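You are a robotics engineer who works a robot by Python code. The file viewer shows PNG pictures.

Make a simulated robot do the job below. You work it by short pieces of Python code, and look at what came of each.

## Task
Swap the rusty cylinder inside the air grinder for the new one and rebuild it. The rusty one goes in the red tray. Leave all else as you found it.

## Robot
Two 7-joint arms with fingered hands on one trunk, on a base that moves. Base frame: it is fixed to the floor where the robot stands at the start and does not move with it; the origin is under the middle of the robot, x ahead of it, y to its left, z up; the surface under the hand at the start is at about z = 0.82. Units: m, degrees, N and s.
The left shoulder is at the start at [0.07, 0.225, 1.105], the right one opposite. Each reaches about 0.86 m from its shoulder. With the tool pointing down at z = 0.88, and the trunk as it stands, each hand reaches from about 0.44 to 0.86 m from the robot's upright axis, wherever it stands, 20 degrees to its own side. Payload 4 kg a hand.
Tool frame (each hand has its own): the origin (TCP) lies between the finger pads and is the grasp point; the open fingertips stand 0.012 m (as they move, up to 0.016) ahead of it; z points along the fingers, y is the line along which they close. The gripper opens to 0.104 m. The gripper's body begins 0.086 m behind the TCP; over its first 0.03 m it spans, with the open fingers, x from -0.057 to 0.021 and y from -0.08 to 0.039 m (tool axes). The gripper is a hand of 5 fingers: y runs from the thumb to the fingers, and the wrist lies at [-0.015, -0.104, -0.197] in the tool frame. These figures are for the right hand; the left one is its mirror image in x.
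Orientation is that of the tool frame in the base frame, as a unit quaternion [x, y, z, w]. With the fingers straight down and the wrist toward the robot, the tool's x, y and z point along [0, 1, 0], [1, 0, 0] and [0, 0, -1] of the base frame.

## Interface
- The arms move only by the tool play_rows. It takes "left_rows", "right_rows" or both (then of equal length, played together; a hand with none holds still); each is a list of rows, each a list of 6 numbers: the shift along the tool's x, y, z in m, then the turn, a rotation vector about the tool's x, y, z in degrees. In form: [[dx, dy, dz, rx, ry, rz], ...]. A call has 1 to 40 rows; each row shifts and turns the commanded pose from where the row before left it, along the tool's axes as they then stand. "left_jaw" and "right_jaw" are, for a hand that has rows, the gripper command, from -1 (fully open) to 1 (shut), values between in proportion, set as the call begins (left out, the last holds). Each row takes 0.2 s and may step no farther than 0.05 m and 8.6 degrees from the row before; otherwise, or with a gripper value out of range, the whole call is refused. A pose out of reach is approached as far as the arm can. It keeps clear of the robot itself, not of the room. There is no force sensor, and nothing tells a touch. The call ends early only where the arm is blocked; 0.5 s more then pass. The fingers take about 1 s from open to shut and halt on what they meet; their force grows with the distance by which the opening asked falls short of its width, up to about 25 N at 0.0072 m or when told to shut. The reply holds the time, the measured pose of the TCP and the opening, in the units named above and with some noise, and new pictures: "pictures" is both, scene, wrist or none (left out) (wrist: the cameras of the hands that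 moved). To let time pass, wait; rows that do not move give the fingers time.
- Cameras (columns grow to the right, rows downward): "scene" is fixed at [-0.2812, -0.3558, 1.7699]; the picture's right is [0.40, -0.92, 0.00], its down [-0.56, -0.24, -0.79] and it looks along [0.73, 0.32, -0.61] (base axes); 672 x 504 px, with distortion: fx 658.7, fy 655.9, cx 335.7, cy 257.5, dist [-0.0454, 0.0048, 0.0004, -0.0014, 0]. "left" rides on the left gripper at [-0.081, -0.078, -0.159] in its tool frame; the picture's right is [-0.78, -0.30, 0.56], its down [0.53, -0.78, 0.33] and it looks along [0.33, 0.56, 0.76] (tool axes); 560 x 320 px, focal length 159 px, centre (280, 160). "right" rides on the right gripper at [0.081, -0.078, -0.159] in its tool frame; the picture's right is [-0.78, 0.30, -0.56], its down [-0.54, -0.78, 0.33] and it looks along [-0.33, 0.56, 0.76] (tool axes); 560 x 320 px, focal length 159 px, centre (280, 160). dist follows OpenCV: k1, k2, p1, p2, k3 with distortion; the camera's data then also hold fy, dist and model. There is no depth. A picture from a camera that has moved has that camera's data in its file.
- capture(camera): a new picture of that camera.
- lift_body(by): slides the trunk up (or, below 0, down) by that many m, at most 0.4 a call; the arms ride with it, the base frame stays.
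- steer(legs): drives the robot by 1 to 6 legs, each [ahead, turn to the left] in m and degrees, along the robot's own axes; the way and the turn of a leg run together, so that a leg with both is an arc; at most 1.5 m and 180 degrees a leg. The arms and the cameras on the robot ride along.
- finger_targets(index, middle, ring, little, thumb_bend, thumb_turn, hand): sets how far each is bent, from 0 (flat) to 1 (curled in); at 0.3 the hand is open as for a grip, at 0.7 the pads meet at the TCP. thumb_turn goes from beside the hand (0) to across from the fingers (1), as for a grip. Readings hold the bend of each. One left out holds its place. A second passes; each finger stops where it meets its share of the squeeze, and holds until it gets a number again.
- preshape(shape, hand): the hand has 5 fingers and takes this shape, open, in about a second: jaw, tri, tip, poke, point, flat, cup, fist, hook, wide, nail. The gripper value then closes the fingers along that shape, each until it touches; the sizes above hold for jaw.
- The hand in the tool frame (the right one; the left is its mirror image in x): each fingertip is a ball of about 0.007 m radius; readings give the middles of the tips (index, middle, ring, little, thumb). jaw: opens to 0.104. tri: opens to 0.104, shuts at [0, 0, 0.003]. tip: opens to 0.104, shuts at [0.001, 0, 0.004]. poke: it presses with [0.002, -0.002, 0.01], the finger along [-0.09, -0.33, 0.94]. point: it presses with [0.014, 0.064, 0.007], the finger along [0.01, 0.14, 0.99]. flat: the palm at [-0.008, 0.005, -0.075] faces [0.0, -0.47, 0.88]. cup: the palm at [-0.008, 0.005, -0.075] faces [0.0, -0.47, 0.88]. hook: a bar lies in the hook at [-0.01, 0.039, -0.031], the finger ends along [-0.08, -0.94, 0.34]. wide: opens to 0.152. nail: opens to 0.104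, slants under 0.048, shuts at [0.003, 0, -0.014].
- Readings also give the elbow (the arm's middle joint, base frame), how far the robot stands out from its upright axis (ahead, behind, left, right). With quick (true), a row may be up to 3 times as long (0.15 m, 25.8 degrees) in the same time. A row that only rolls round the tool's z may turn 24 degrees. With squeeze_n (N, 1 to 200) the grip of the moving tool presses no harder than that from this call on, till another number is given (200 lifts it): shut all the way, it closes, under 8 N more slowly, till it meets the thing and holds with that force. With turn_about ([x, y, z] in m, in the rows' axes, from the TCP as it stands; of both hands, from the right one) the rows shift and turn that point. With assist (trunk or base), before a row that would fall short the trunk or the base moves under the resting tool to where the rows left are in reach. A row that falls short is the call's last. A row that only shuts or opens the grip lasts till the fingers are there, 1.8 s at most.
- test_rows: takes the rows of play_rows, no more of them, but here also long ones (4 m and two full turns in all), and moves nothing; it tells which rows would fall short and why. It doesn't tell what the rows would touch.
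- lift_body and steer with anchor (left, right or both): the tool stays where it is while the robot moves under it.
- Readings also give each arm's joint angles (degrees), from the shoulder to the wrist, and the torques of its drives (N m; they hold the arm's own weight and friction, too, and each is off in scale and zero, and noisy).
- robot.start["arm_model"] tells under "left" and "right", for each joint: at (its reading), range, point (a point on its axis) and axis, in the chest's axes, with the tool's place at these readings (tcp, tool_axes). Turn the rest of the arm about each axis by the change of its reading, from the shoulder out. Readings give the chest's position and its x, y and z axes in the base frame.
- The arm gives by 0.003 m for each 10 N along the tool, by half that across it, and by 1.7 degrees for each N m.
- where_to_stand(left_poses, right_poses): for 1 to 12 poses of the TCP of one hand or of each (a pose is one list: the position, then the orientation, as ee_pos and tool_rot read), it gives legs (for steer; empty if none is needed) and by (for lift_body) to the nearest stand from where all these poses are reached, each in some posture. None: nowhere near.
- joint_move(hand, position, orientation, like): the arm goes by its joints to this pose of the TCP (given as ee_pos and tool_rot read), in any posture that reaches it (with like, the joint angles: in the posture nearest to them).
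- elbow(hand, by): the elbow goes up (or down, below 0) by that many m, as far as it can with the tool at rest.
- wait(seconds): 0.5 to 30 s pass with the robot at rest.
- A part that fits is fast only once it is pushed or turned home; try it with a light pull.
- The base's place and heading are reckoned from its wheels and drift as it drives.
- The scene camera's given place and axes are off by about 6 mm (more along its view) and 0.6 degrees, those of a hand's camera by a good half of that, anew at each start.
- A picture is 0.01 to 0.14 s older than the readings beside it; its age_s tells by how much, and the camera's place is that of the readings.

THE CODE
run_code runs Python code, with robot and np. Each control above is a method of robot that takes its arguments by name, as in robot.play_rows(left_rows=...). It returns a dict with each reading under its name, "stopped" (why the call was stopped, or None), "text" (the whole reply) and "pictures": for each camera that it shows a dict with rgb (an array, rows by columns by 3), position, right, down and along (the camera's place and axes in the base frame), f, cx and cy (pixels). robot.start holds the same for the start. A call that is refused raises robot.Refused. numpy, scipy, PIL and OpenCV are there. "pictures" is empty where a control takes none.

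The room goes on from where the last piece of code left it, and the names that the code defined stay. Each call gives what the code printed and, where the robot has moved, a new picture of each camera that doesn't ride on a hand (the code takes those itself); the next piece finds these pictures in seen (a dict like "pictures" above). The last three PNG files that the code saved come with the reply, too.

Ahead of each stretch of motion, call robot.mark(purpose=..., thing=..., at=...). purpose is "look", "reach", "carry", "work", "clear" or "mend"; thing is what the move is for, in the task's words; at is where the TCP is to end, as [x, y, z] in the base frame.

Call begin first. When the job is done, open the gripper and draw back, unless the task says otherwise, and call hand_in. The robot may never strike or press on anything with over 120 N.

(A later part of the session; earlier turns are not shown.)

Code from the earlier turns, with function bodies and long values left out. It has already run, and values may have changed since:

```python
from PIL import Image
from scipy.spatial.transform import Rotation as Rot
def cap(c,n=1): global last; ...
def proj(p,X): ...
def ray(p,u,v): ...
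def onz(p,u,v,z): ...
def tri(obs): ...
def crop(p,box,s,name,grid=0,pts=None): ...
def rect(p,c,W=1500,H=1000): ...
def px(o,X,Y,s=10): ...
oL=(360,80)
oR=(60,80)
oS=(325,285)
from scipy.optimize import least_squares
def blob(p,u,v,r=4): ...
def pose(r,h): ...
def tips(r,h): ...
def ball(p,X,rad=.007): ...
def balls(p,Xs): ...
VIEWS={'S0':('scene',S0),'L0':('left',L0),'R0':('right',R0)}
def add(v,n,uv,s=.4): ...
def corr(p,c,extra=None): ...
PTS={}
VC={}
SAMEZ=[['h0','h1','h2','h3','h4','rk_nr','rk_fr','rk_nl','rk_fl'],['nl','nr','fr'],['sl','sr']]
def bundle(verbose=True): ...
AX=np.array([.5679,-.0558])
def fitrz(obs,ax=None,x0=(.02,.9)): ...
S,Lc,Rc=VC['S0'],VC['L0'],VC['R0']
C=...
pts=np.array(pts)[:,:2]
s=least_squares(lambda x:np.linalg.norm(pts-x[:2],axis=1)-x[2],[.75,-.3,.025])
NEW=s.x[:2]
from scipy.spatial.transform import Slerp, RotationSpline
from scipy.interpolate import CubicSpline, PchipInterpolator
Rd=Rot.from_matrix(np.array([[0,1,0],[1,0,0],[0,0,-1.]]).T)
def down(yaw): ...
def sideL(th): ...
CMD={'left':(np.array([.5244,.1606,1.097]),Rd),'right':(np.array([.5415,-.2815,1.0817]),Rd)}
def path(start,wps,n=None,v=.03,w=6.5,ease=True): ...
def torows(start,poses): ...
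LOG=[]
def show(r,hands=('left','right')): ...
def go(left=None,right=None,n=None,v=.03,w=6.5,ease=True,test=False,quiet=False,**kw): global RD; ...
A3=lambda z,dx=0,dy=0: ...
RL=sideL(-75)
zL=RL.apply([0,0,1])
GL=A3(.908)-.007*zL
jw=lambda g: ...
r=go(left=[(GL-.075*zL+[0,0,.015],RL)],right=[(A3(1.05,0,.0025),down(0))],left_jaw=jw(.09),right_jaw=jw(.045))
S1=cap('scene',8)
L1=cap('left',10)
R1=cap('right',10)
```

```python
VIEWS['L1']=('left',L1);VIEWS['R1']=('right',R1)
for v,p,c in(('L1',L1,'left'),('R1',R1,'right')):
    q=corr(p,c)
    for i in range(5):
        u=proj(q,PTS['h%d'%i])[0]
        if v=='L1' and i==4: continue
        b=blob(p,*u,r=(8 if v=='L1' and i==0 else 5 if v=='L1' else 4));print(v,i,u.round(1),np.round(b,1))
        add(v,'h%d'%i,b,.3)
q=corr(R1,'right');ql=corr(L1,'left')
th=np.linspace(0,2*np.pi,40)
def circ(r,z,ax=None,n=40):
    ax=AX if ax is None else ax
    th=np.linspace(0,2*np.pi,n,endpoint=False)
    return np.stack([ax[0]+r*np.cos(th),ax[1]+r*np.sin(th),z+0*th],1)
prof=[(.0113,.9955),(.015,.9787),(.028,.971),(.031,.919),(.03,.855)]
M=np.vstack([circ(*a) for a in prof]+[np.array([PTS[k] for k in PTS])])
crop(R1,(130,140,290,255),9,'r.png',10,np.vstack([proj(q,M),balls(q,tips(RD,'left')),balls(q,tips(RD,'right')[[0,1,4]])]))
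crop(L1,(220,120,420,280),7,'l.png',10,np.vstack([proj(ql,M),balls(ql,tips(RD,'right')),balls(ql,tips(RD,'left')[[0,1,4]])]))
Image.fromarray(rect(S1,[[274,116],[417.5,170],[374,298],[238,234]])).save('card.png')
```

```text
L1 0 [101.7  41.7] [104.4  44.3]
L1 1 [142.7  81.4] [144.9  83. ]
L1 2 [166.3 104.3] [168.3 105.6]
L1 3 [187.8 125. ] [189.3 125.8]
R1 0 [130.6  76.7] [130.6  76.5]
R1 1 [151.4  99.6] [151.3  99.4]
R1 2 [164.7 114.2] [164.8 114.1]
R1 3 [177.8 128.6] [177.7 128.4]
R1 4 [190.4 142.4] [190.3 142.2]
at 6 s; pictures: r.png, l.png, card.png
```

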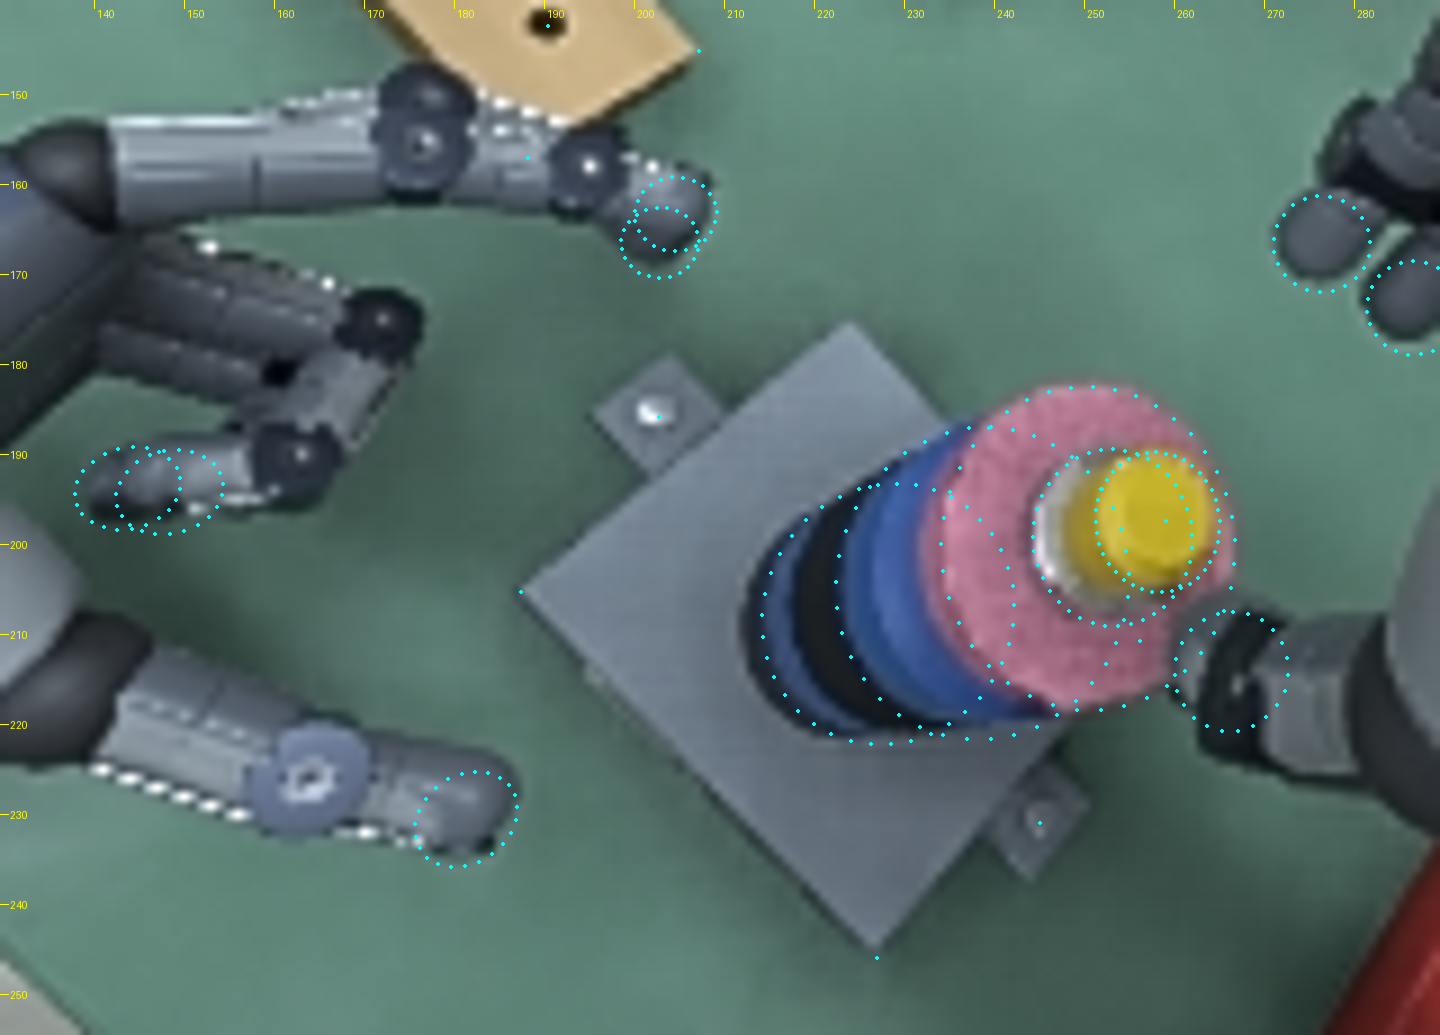

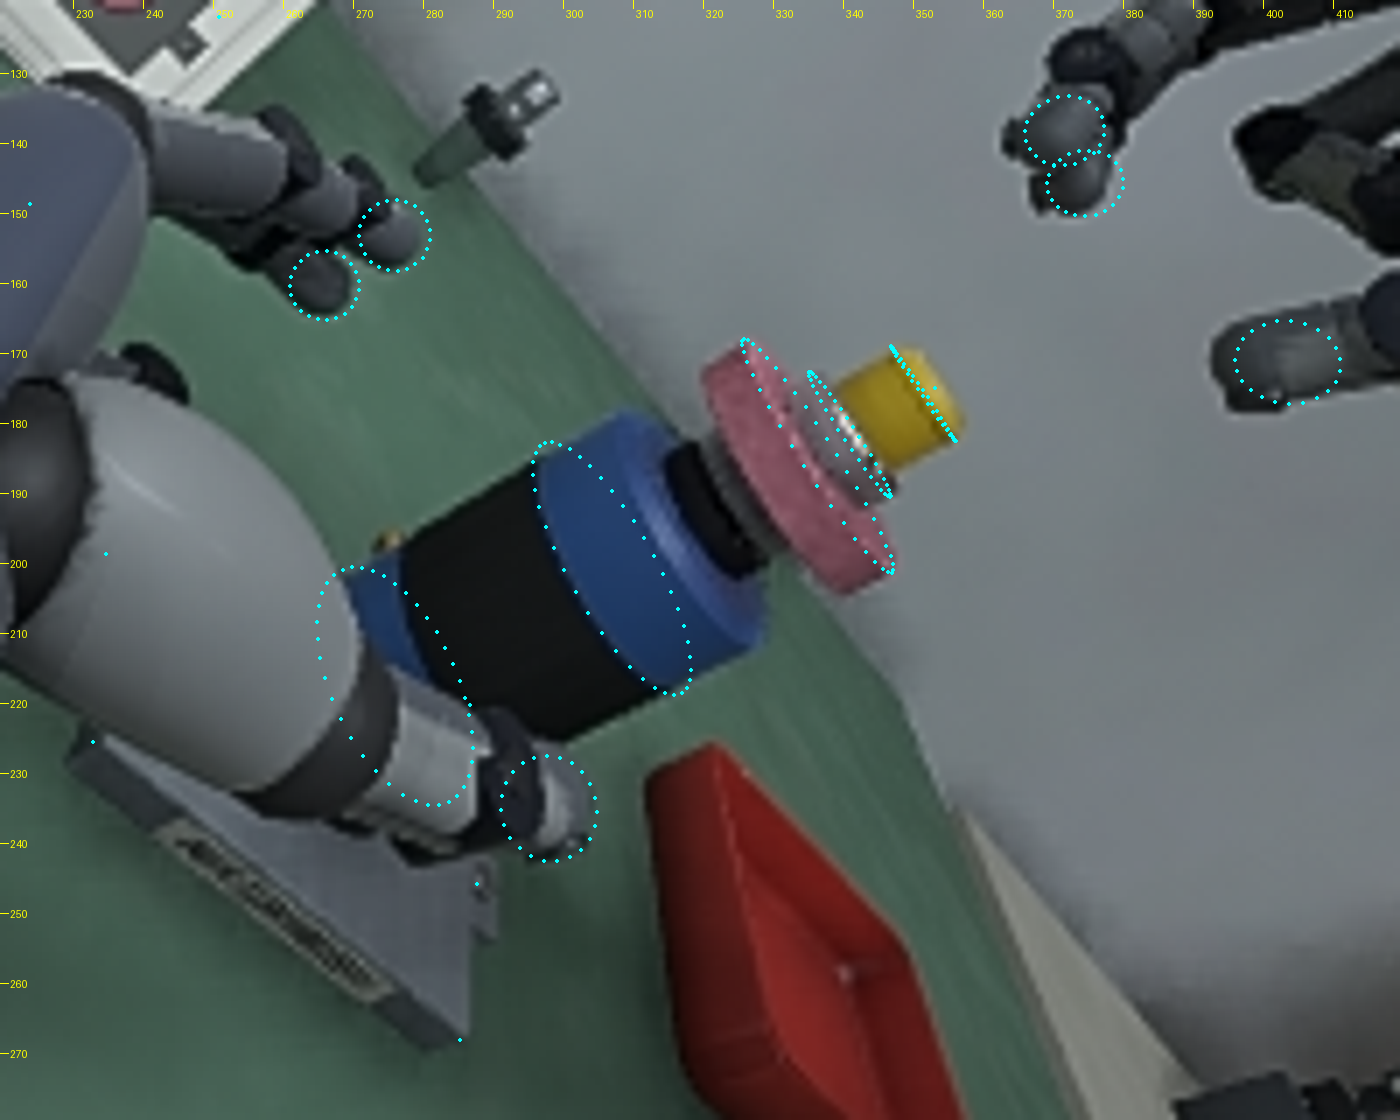

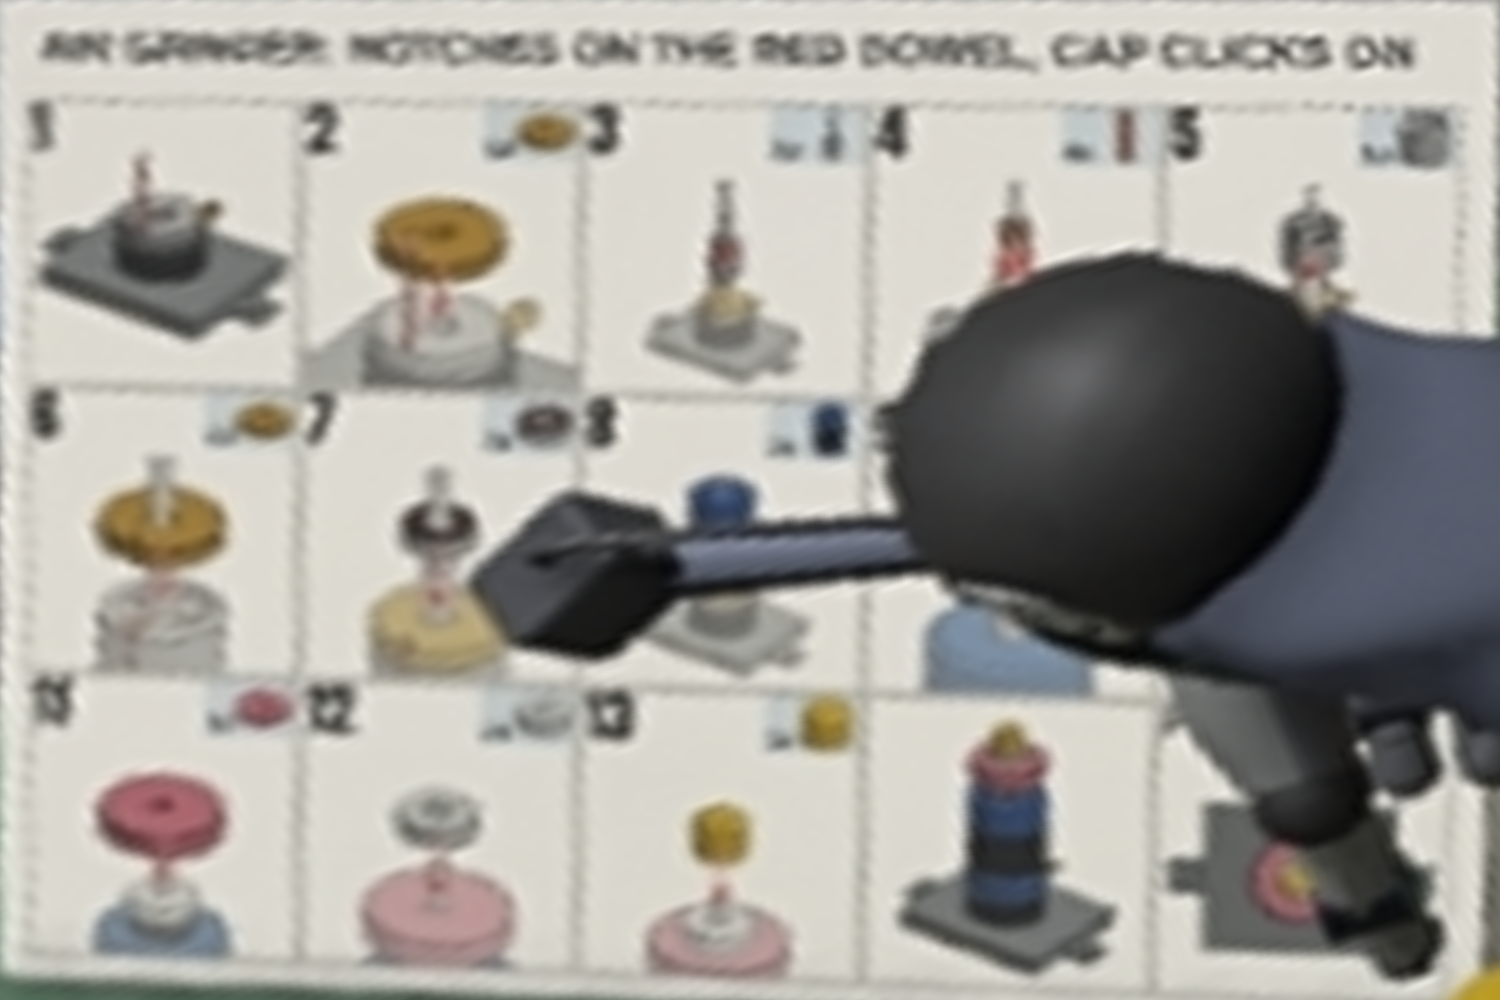

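```python
o=(130,140);pr=lambda X,Y:px(o,X,Y,9); o2=(220,120);pl=lambda X,Y:px(o2,X,Y,7)
add('R1','nl',pr(519,591));add('R1','nr',pr(876,950));add('R1','cap',pr(1163,508));add('R1','rk_fr',pr(698,48));add('R1','sl',pr(655,413),.7);add('R1','sr',pr(1036,820),.7)
add('R1','fl',pr(849,320));add('L0','fl',px(oL,210,578));SAMEZ[1].append('fl')
add('L1','nl',pl(86,724));add('L1','nr',pl(470,1040));add('L1','cap',pl(938,385),.6)
add('L1','cw',px((0,0),593,289,2.5),.5);add('R1','cw',px((0,0),577.5,281.5,2.5),.5)
add('L1','c_tr',px((0,0),803,166,2.5),.6);add('R1','c_tr',px((0,0),811,124,2.5),.6);add('S0','c_tr',px((220,100),791,281,4),.6)
add('L1','rk_nl',px((0,0),130,28,2.5),.7);add('R1','rk_nl',px((0,0),260,162,2.5),.6);add('R1','rk_fl',px((0,0),332,152,2.5),.6)
bundle()
q=VC['R1'];t,R=pose(RD,'left')
for n,a,dx in(('ring pip',(383,325),.025),('ring dip',(300,460),.025),('idx pip',(425,145),-.009),('idx dip',(590,168),-.009),('idx mcp',(75,170),-.009),('th ip',(310,778),0),('idx tip',(678,205),-.009)):
    print(n,R.inv().apply(onz(q,*pr(*a),t[2]-dx+.003)-t).round(4))
```

```text
cost 34.426756276556084 231
scene [-2.4 -0.7  3. ] [ 0.42 -0.04  0.86] [2.9 2.9 3.1]
left [ 1.1  0.9 -1.3] [0.15 0.17 0.2 ] [1.  0.8 1. ]
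right [ 0.8  1.1 -2. ] [ 0.04 -0.05  0.12] [0.9 0.9 1.1]
c_ft [ 0.9435 -0.0409  0.8107] [25.2  7.3 20.7] [('R0', [0.1, 0.2]), ('S0', [-0.1, -0.1])]
c_tl [1.002  0.3632 1.0902] [11.4  6.2  5.1] [('L0', [0.3, -0.3]), ('S0', [-0.3, -0.0])]
c_tr [ 0.8894 -0.0313  1.0845] [2.8 1.1 1.4] [('L1', [0.3, 0.3]), ('R1', [-0.4, -0.6]), ('S0', [0.3, 0.3])]
cap [ 0.5674 -0.0557  0.9986] [0.8 0.6 1. ] [('L0', [-0.2, 0.0]), ('R0', [0.1, -0.2]), ('S0', [-0.1, -0.1]), ('R1', [0.1, 0.7]), ('L1', [-0.1, 0.2])]
cw [0.7815 0.0549 0.861 ] [1.7 0.9 1.6] [('L0', [-0.2, 0.1]), ('R0', [-0.0, -0.1]), ('S0', [-0.0, -0.1]), ('L1', [-0.1, 0.3]), ('R1', [0.2, 0.3])]
fl [ 0.6341 -0.0158  0.8297] [1.3 0.9 1.4] [('R1', [-0.0, 0.1]), ('L0', [-0.1, -0.0])]
fr [ 0.5952 -0.1277  0.8297] [1.3 0.9 1.4] [('R0', [0.0, 0.1]), ('S0', [-0.0, -0.1])]
h0 [0.7209 0.2569 0.836 ] [1.5 1.2 1.4] [('L0', [0.1, 0.1]), ('S0', [-0.0, 0.0]), ('L1', [0.1, -0.1]), ('R1', [0.0, -0.0])]
h1 [0.7009 0.1999 0.8361] [1.3 1.  1.4] [('L0', [0.1, -0.0]), ('S0', [-0.0, -0.0]), ('R0', [-0.0, 0.1]), ('L1', [-0.1, -0.1]), ('R1', [0.1, -0.0])]
h2 [0.6875 0.1621 0.8361] [1.3 0.9 1.4] [('L0', [0.1, 0.0]), ('S0', [0.1, -0.0]), ('R0', [0.0, 0.1]), ('L1', [-0.2, -0.1]), ('R1', [0.0, -0.0])]
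h3 [0.6741 0.1242 0.8361] [1.2 0.8 1.3] [('L0', [0.0, -0.1]), ('S0', [0.0, 0.1]), ('R0', [-0.0, 0.0]), ('L1', [-0.1, -0.1]), ('R1', [0.0, -0.0])]
h4 [0.6608 0.0866 0.8361] [1.2 0.7 1.4] [('L0', [-0.0, -0.0]), ('S0', [0.1, 0.1]), ('R0', [-0.1, -0.0]), ('R1', [0.0, -0.0])]
nl [0.5422 0.0174 0.8295] [1.  0.8 1.3] [('L0', [-0.2, -0.2]), ('R0', [-0.0, -0.5]), ('S0', [-0.4, -0.1]), ('R1', [-0.1, -0.8]), ('L1', [1.3, 1.8])]
nr [ 0.5019 -0.0954  0.8299] [0.9 0.8 1.3] [('L0', [0.2, -0.0]), ('R0', [0.1, -0.1]), ('S0', [0.0, 0.4]), ('R1', [-0.1, 0.3]), ('L1', [-0.8, -0.3])]
rk_fl [0.7575 0.2819 0.836 ] [1.8 1.4 1.4] [('L0', [0.2, -0.2]), ('S0', [0.1, -0.2]), ('R1', [-0.5, 0.1])]
rk_fr [0.6768 0.0548 0.8361] [1.3 0.8 1.4] [('L0', [-0.2, 0.1]), ('S0', [0.0, -0.1]), ('R0', [0.0, 0.2]), ('R1', [0.0, 0.1])]
rk_nl [0.7097 0.2984 0.836 ] [1.6 1.4 1.4] [('L0', [0.0, 0.4]), ('S0', [0.0, -0.2]), ('L1', [0.1, -0.1]), ('R1', [0.0, 0.2])]
rk_nr [0.6283 0.071  0.836 ] [1.2 0.8 1.4] [('L0', [-0.1, -0.2]), ('S0', [0.1, 0.1]), ('R0', [-0.1, 0.0])]
sl [0.591  0.0124 0.8244] [1.5 1.1 1.9] [('L0', [-0.0, 0.0]), ('S0', [-0.2, 0.1]), ('R1', [0.2, -0.0])]
sr [ 0.5433 -0.1229  0.8244] [1.2 1.  1.9] [('L0', [0.0, -0.3]), ('R0', [-0.1, 0.1]), ('S0', [-0.3, 0.1]), ('R1', [0.1, -0.2])]
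[('S0', [-0.4, 0.9]), ('S0', [0.5, 0.2]), ('S0', [0.5, -0.5]), ('S0', [-0.1, -1.1]), ('R0', [-0.5, 0.9]), ('R0', [-0.2, -0.4]), ('R0', [-0.2, 0.2]), ('R0', [1.2, -0.2]), ('L0', [0.1, 0.8]), ('L0', [-0.1, 0.3]), ('L0', [-0.3, 0.8]), ('L0', [-0.4, -1.0])]
ring pip [ 0.0221  0.0263 -0.035 ]
ring dip [ 0.022  -0.0002 -0.0388]
idx pip [-0.0118  0.0498 -0.0378]
idx dip [-0.0118  0.0544 -0.0124]
idx mcp [-0.0119  0.0301 -0.0792]
th ip [-0.0031 -0.0504 -0.0196]
idx tip [-0.0118  0.0523  0.0037]
at 6 s; pictures: none, as the robot has not moved
```

```python
AX=np.array([.5679,-.0556])
GL=A3(.908)-.003*zL
GC=A3(.9925,-.001,-.0003)
robot.mark(purpose='reach',thing='air grinder housing (left hand) and its cap (right hand)',at=[float(x) for x in GL])
r=go(left=[(GL,RL)],right=[(GC,down(0))],n=6)
def snap(n=8,cams=('scene','left','right')):
    out=[]
    for c in cams:
        p=cap(c,n)
        if c!='scene': p['cx']=279.5;p['cy']=159.5
        q=corr(p,c);q['raw']=p;out.append(q)
    return out
def two(ims,name):
    W=Image.new('RGB',(sum(i.width for i in ims),max(i.height for i in ims)));x=0
    for i in ims: W.paste(i,(x,0));x+=i.width
    W.save(name)
def around(p,X,hw,hh,s,pts=None,grid=10):
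    u,v=proj(p,X)[0];u=int(u);v=int(v);box=(u-hw,v-hh,u+hw,v+hh);print('box',box,s)
    return crop(p,box,s,None,grid,None if pts is None else proj(p,pts))
S2,L2,R2=snap()
M=np.vstack([circ(*a) for a in prof])
around(L2,A3(.95),85,65,8,M).save('l.png');around(R2,A3(.95),85,65,8,M).save('r.png')
print(r['left_fingertips'],r['right_fingertips'])
```

```text
left pos [ 0.5679 -0.0533  0.909 ] err mm [ 0.8 -0.6  1. ] rot err [ 0.18 -0.03  0.11] gap 0.0892 q [16.1, 12.3, -33.0, 105.3, 20.7, -21.4, 89.4] tq [11.97, -0.59, 3.92, 7.78, 0.08, 1.09, -0.1]
right pos [ 0.5676 -0.055   0.9902] err mm [ 0.7  0.9 -2.3] rot err [0.08 0.08 0.08] gap 0.0454 q [85.3, 25.6, -69.3, 103.0, -126.2, 97.5, -112.1] tq [13.44, -0.54, 5.9, 0.01, -0.36, -0.37, -0.06]
t 7.6 stopped None chest [0.0012, -0.0007, 1.106]
box (223, 106, 393, 236) 8
box (176, 128, 346, 258) 8
[[-0.0089, 0.0521, 0.0038], [0.0098, 0.0524, 0.0042], [0.0249, -0.0082, -0.0546], [0.037, -0.0071, -0.0618], [0.0004, -0.053, 0.0033]] [[0.0089, 0.0298, 0.0035], [-0.0091, 0.0297, 0.004], [-0.0252, -0.0071, -0.0547], [-0.0358, -0.0076, -0.062], [-0.0002, -0.0305, 0.003]]
at 8 s; pictures: scene, l.png, r.png
```

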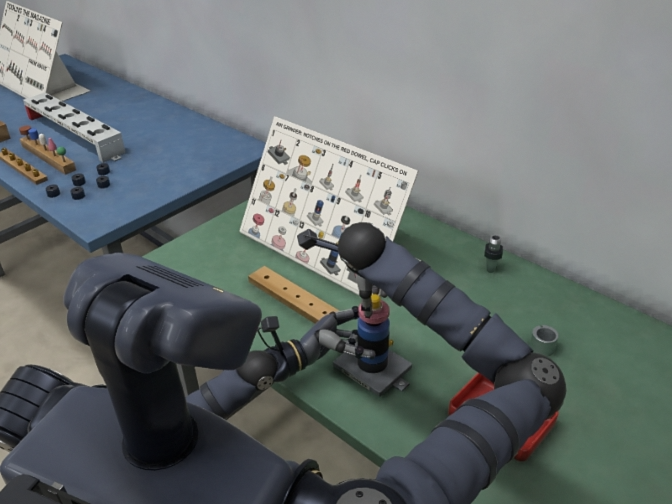

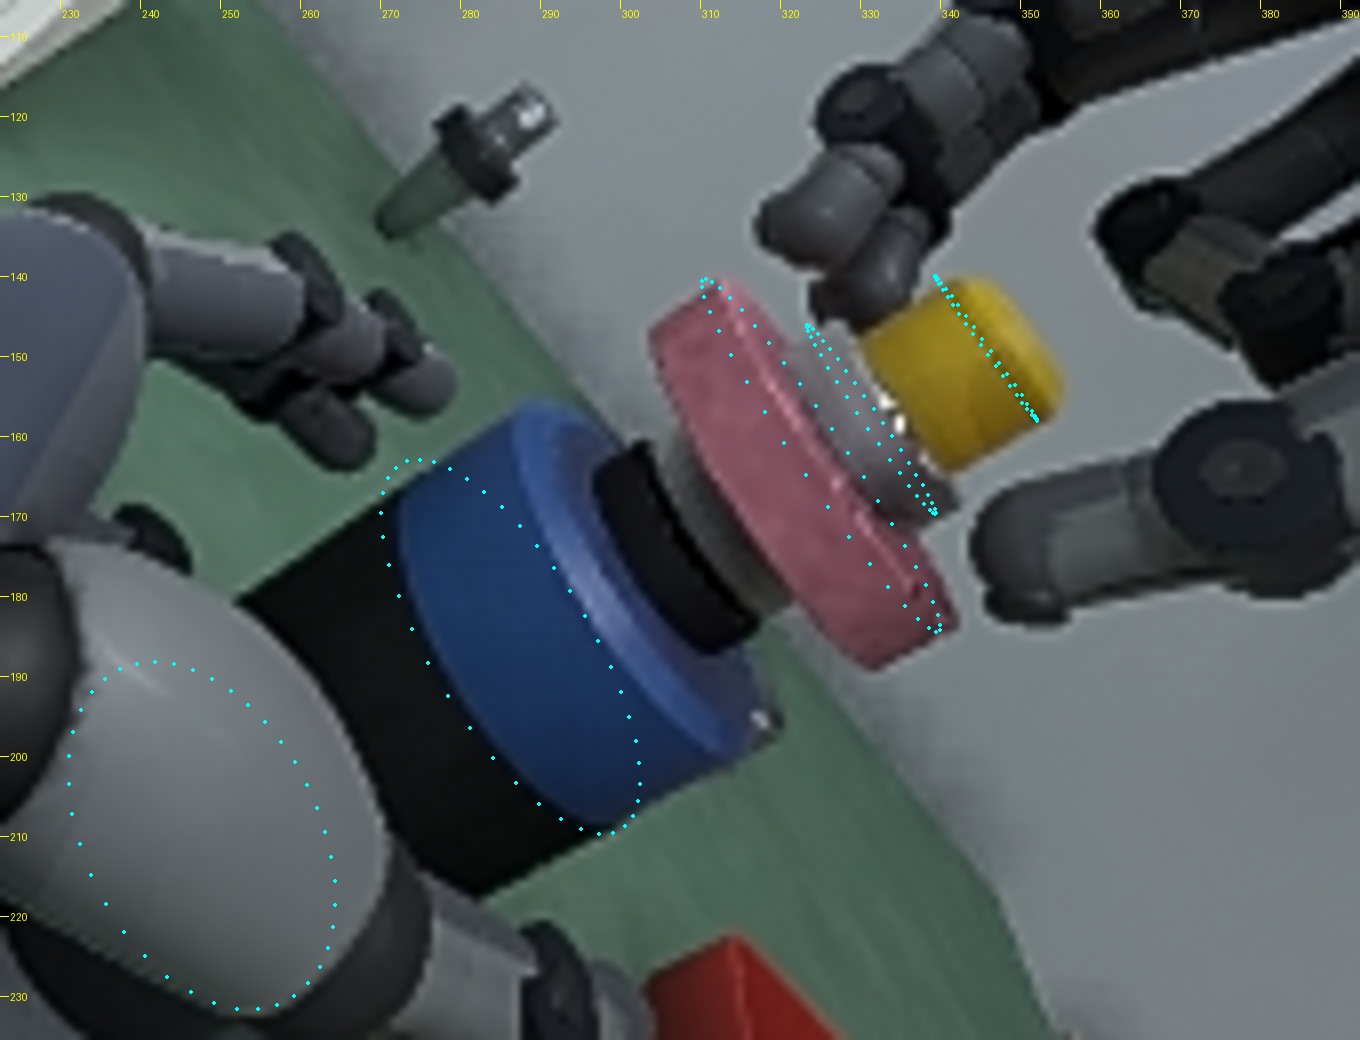

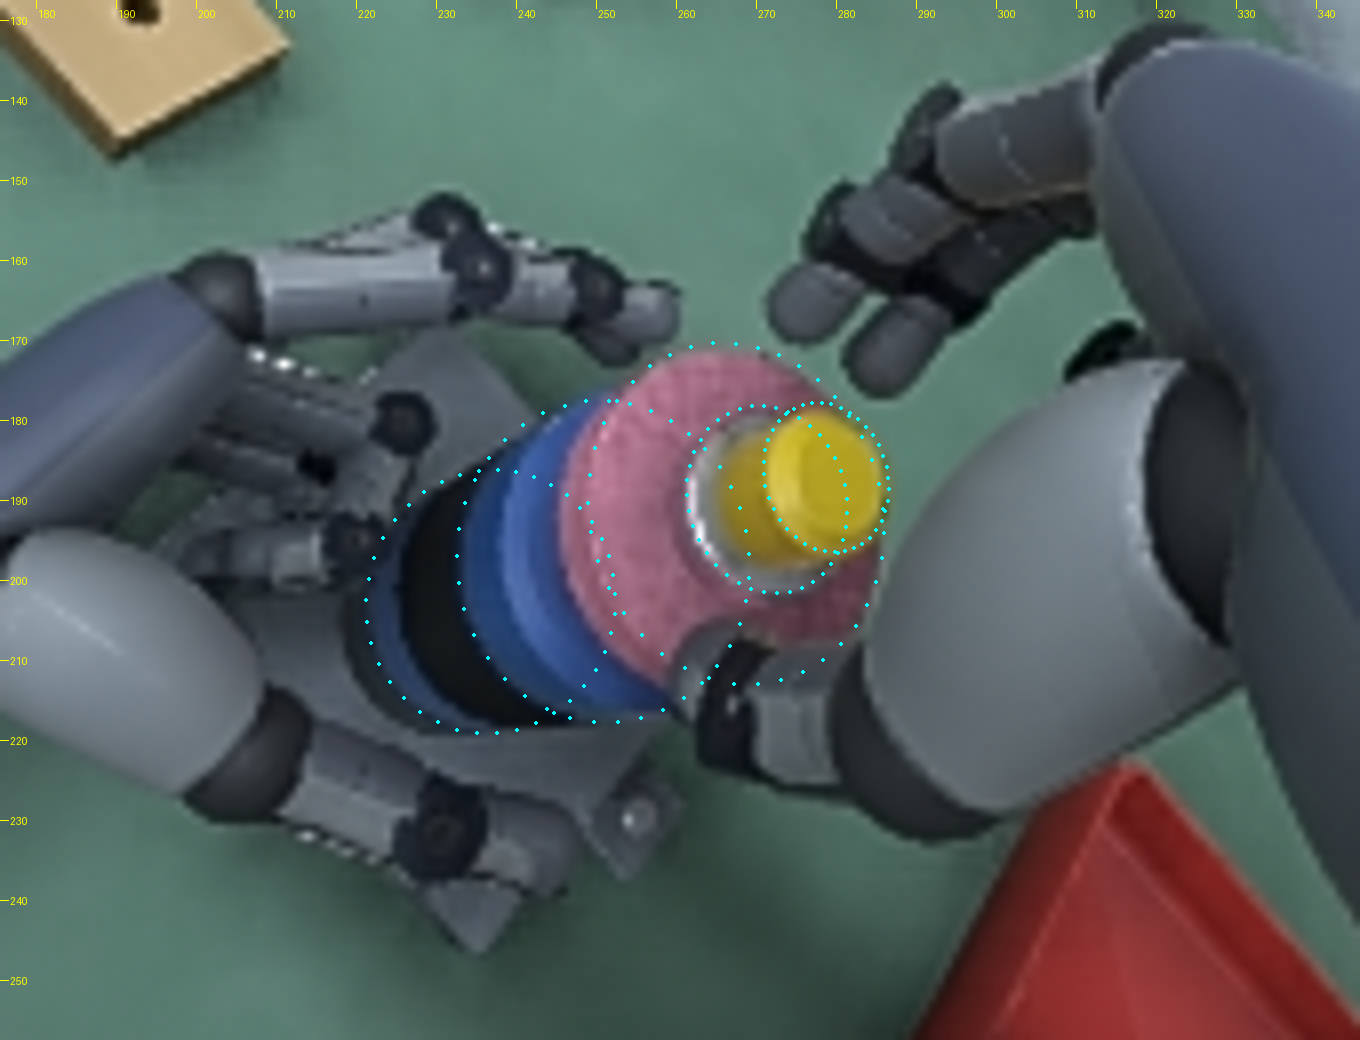

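```python
for i in range(3):
    r=robot.wait(seconds=.5)
    print(r['left_ee_pos'],r['right_ee_pos'],r['chest position'],r['robot x, y, heading'],r['right_tool_rot'],r['left_tool_rot'])
    p=robot.capture(camera='right')['pictures']['right'];t,R=pose(r,'right');print('   camR',p['position'],R.inv().apply(p['position']-t).round(4))
    p=robot.capture(camera='left')['pictures']['left'];t,R=pose(r,'left');print('   camL',p['position'],R.inv().apply(p['position']-t).round(4))
print(L2['raw']['position'],R2['raw']['position'])
print(CMD['left'][0],CMD['right'][0])
print(r['text'])
```

```text
[0.5676, -0.053, 0.9091] [0.5674, -0.0549, 0.9905] [0.0009, -0.0006, 1.106] [-0.0001, -0.0013, -0.0] [0.707, 0.708, 0.0, -0.001] [0.431, 0.562, -0.429, 0.561]
   camR [0.4889 0.0256 1.1515] [ 0.0808 -0.0786 -0.1608]
   camL [0.4506 0.0786 0.9901] [-0.0807 -0.0785 -0.1578]
[0.5677, -0.0531, 0.9091] [0.5673, -0.0549, 0.9906] [0.0009, -0.0006, 1.106] [-0.0001, -0.0013, -0.0] [0.707, 0.708, 0.0, -0.001] [0.431, 0.562, -0.429, 0.561]
   camR [0.4889 0.0256 1.1516] [ 0.0808 -0.0785 -0.1608]
   camL [0.4507 0.0784 0.99  ] [-0.0806 -0.0786 -0.1577]
[0.5677, -0.0532, 0.9092] [0.5673, -0.0549, 0.9906] [0.0009, -0.0006, 1.106] [-0.0001, -0.0013, -0.0] [0.707, 0.708, 0.0, -0.001] [0.431, 0.561, -0.429, 0.562]
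   camR [0.4888 0.0257 1.1516] [ 0.0809 -0.0786 -0.1608]
   camL [0.4507 0.0784 0.9901] [-0.081  -0.0784 -0.1576]
[0.4509 0.0783 0.99  ] [0.4891 0.0256 1.1513]
[ 0.56712354 -0.05270222  0.908     ] [ 0.5669 -0.0559  0.9925]
time_s: 9.1
left_ee_pos: [0.5677, -0.0532, 0.9092]
left_tool_rot: [0.431, 0.561, -0.429, 0.562]
left_finger_gap: 0.0892
left_shape: tri
left_bend: [0.35, 0.35, 0.95, 0.96, 0.36, 0.98]
left_fingertips: [[-0.0089, 0.0521, 0.0038], [0.0098, 0.0524, 0.0042], [0.0249, -0.0082, -0.0546], [0.037, -0.0071, -0.0618], [0.0004, -0.053, 0.0033]]
left_joint angles: [16.1, 12.3, -32.9, 105.3, 20.7, -21.4, 89.4]
left_joint torques: [12.64, -0.74, 3.48, 7.34, -0.07, 1.17, -0.06]
left_elbow: [0.1738, 0.282, 0.7956]
right_ee_pos: [0.5673, -0.0549, 0.9906]
right_tool_rot: [0.707, 0.708, 0.0, -0.001]
right_finger_gap: 0.0454
right_shape: tri
right_bend: [0.53, 0.53, 0.95, 0.96, 0.53, 1.0]
right_fingertips: [[0.0089, 0.0298, 0.0035], [-0.0091, 0.0297, 0.004], [-0.0252, -0.0071, -0.0547], [-0.0358, -0.0076, -0.062], [-0.0002, -0.0305, 0.003]]
right_joint angles: [85.3, 25.6, -69.3, 102.9, -126.2, 97.5, -112.1]
right_joint torques: [13.53, -0.83, 5.8, -0.24, -0.38, -0.33, -0.07]
right_elbow: [0.3756, -0.3521, 1.0874]
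trunk travel left (down, up): [-0.6, 0.34]
robot x, y, heading: [-0.0001, -0.0013, -0.0]
stands out: [0.633, 0.27, 0.354, 0.421]
chest position: [0.0009, -0.0006, 1.106]
chest axes: [[1.0, 0.0, -0.0002], [0.0, 1.0, 0.0], [0.0002, 0.0, 1.0]]
at 9 s; pictures: scene
```

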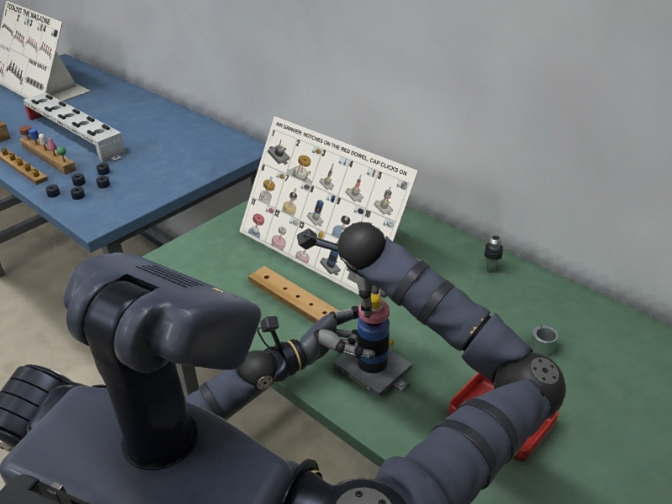

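```python
GC=GC+[0,0,.0025]
robot.mark(purpose='reach',thing='air grinder housing (left hand) and its cap (right hand)',at=[float(x) for x in GC])
r=go(left=[(GL,RL)],right=[(GC,down(0))],n=6,left_jaw=1,right_jaw=1,squeeze_n=16,ease=False)
print(r['left_fingertips'],r['right_fingertips'])
S3,L3,R3=snap()
around(L3,A3(.95),85,65,8,M).save('l.png');around(R3,A3(.95),85,65,8,M).save('r.png')
```

```text
left pos [ 0.5681 -0.0533  0.9091] err mm [ 1.  -0.6  1.1] rot err [ 0.06 -0.05 -0.  ] gap 0.0513 q [16.4, 12.5, -33.1, 105.2, 21.1, -21.3, 89.5] tq [12.37, -0.14, 3.04, 6.91, -0.04, 1.05, -0.07]
right pos [ 0.5673 -0.0555  0.9939] err mm [ 0.4  0.4 -1.1] rot err [0.   0.   0.16] gap 0.0145 q [85.5, 25.6, -69.2, 102.8, -126.1, 97.5, -112.2] tq [14.02, -0.87, 6.36, -0.04, -0.48, -0.37, -0.08]
t 12.5 stopped None chest [0.0011, -0.0006, 1.106]
[[-0.0093, 0.0311, 0.003], [0.0076, 0.0315, 0.0045], [0.0246, -0.005, -0.066], [0.0375, -0.0068, -0.0697], [-0.0003, -0.0365, 0.0027]] [[0.0077, 0.0114, 0.0035], [-0.0094, 0.0143, 0.0043], [-0.025, -0.0053, -0.0653], [-0.0376, -0.0059, -0.0703], [-0.0003, -0.0166, 0.0023]]
box (224, 106, 394, 236) 8
box (175, 128, 345, 258) 8
at 13 s; pictures: scene, l.png, r.png
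```

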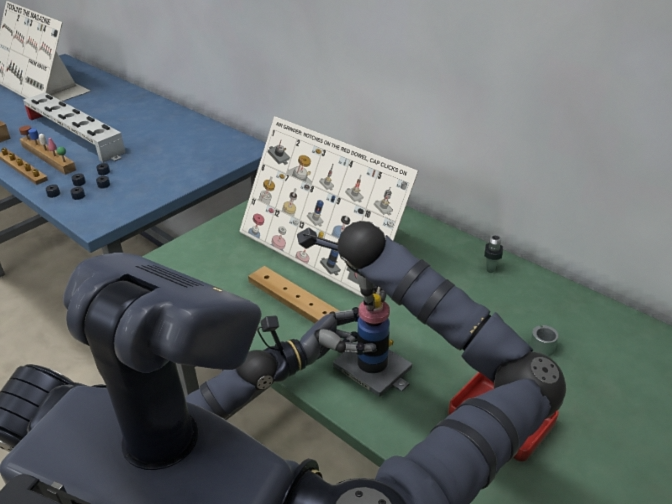

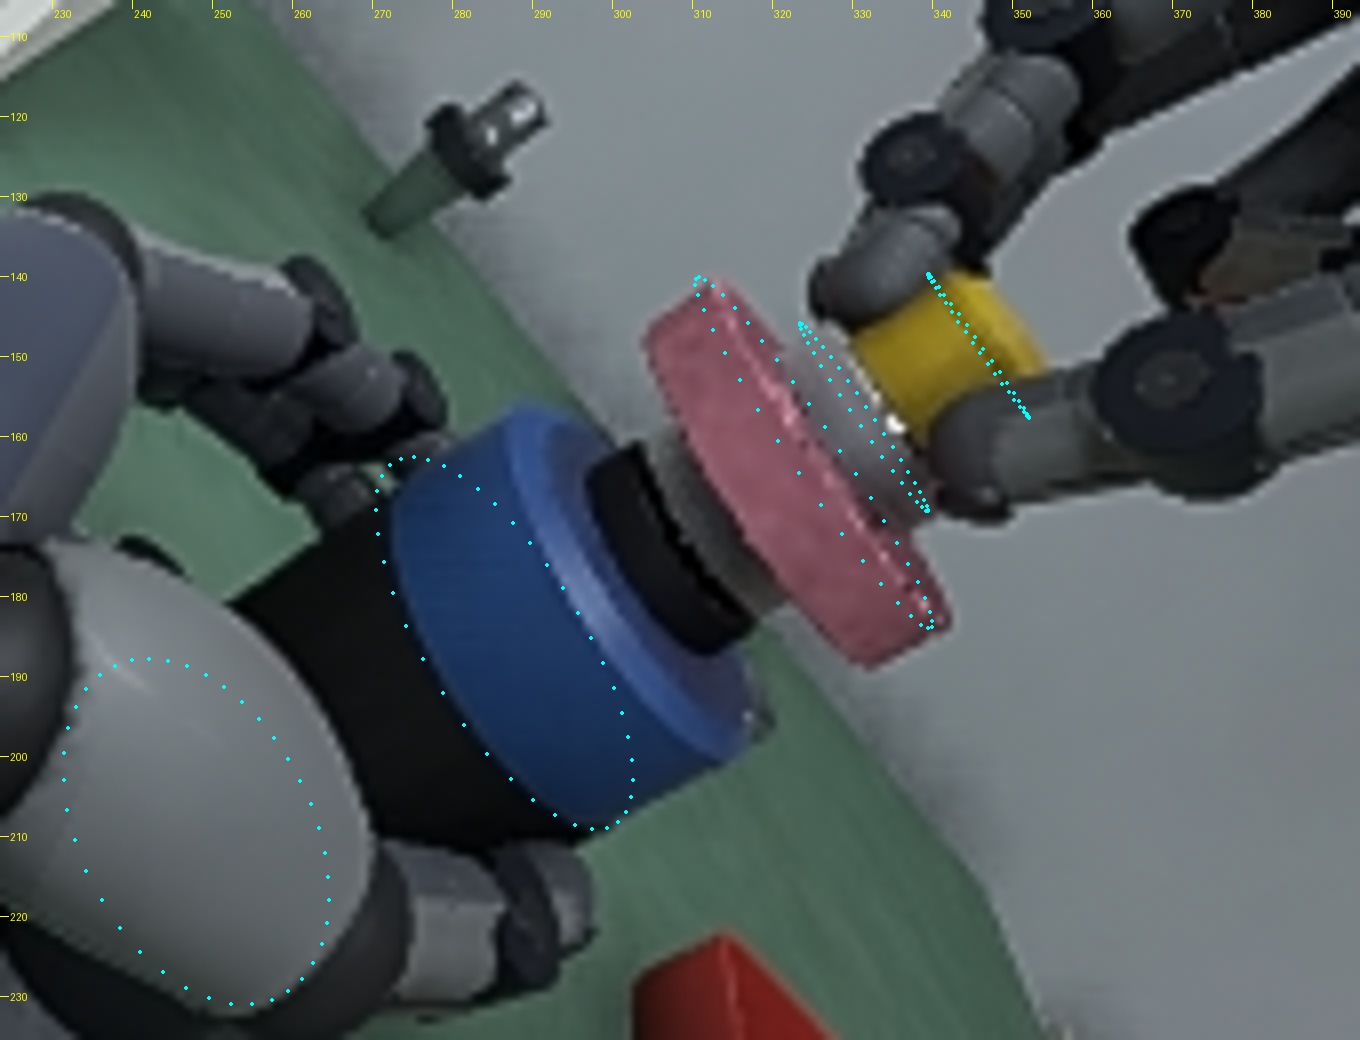

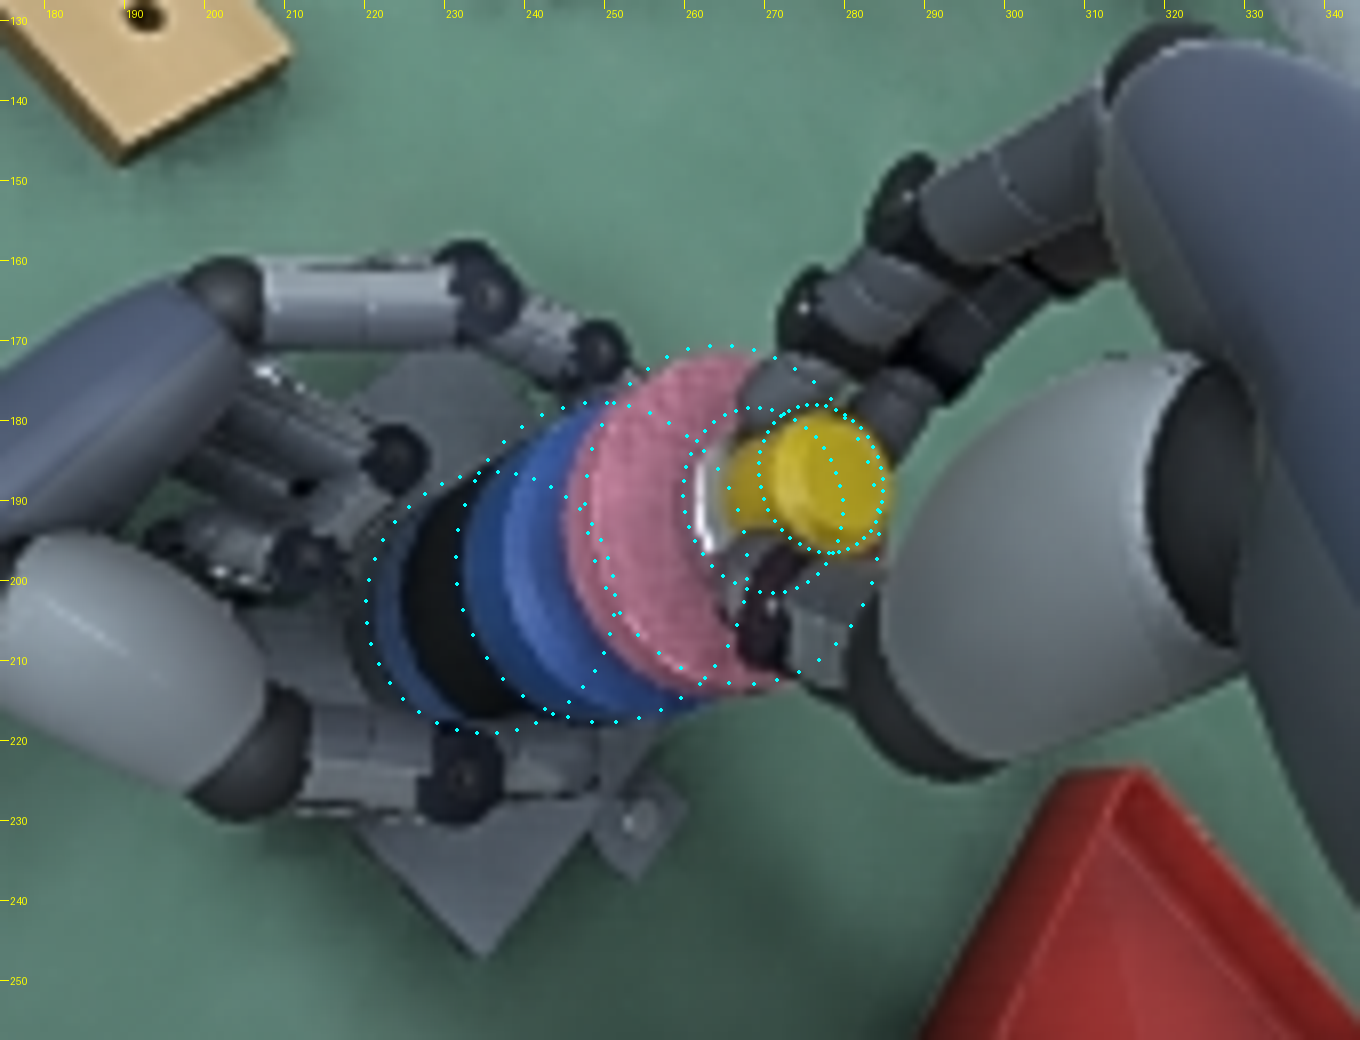

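```python
robot.mark(purpose='work',thing='cap of the air grinder, pull it off',at=[float(x) for x in GC+[0,0,.035]])
r=go(right=[(GC+[0,0,.008],down(0)),(GC+[0,0,.035],down(0))],n=9,squeeze_n=24)
print(r['left_fingertips'],r['right_fingertips'])
S4,L4,R4=snap()
around(L4,A3(.97),85,65,8).save('l.png');around(R4,A3(.95),85,65,8).save('r.png')
```

```text
right pos [ 0.5664 -0.0538  1.03  ] err mm [-0.5  2.1  0. ] rot err [0.08 0.08 0.16] gap 0.0085 q [89.3, 24.5, -67.3, 100.7, -122.8, 100.0, -113.7] tq [13.81, -0.53, 5.78, -0.25, -0.35, -0.33, -0.06]
t 14.8 stopped None chest [0.001, -0.0006, 1.106]
[[-0.0086, 0.0301, 0.0039], [0.0093, 0.0305, 0.0042], [0.0257, -0.0033, -0.0661], [0.0373, -0.0053, -0.0706], [-0.0002, -0.0354, 0.0025]] [[0.0077, 0.0062, 0.003], [-0.0108, 0.0107, 0.0035], [-0.026, -0.004, -0.0666], [-0.0362, -0.0051, -0.0704], [0.0033, -0.011, 0.0019]]
box (239, 96, 409, 226) 8
box (164, 132, 334, 262) 8
at 15 s; pictures: scene, l.png, r.png
```

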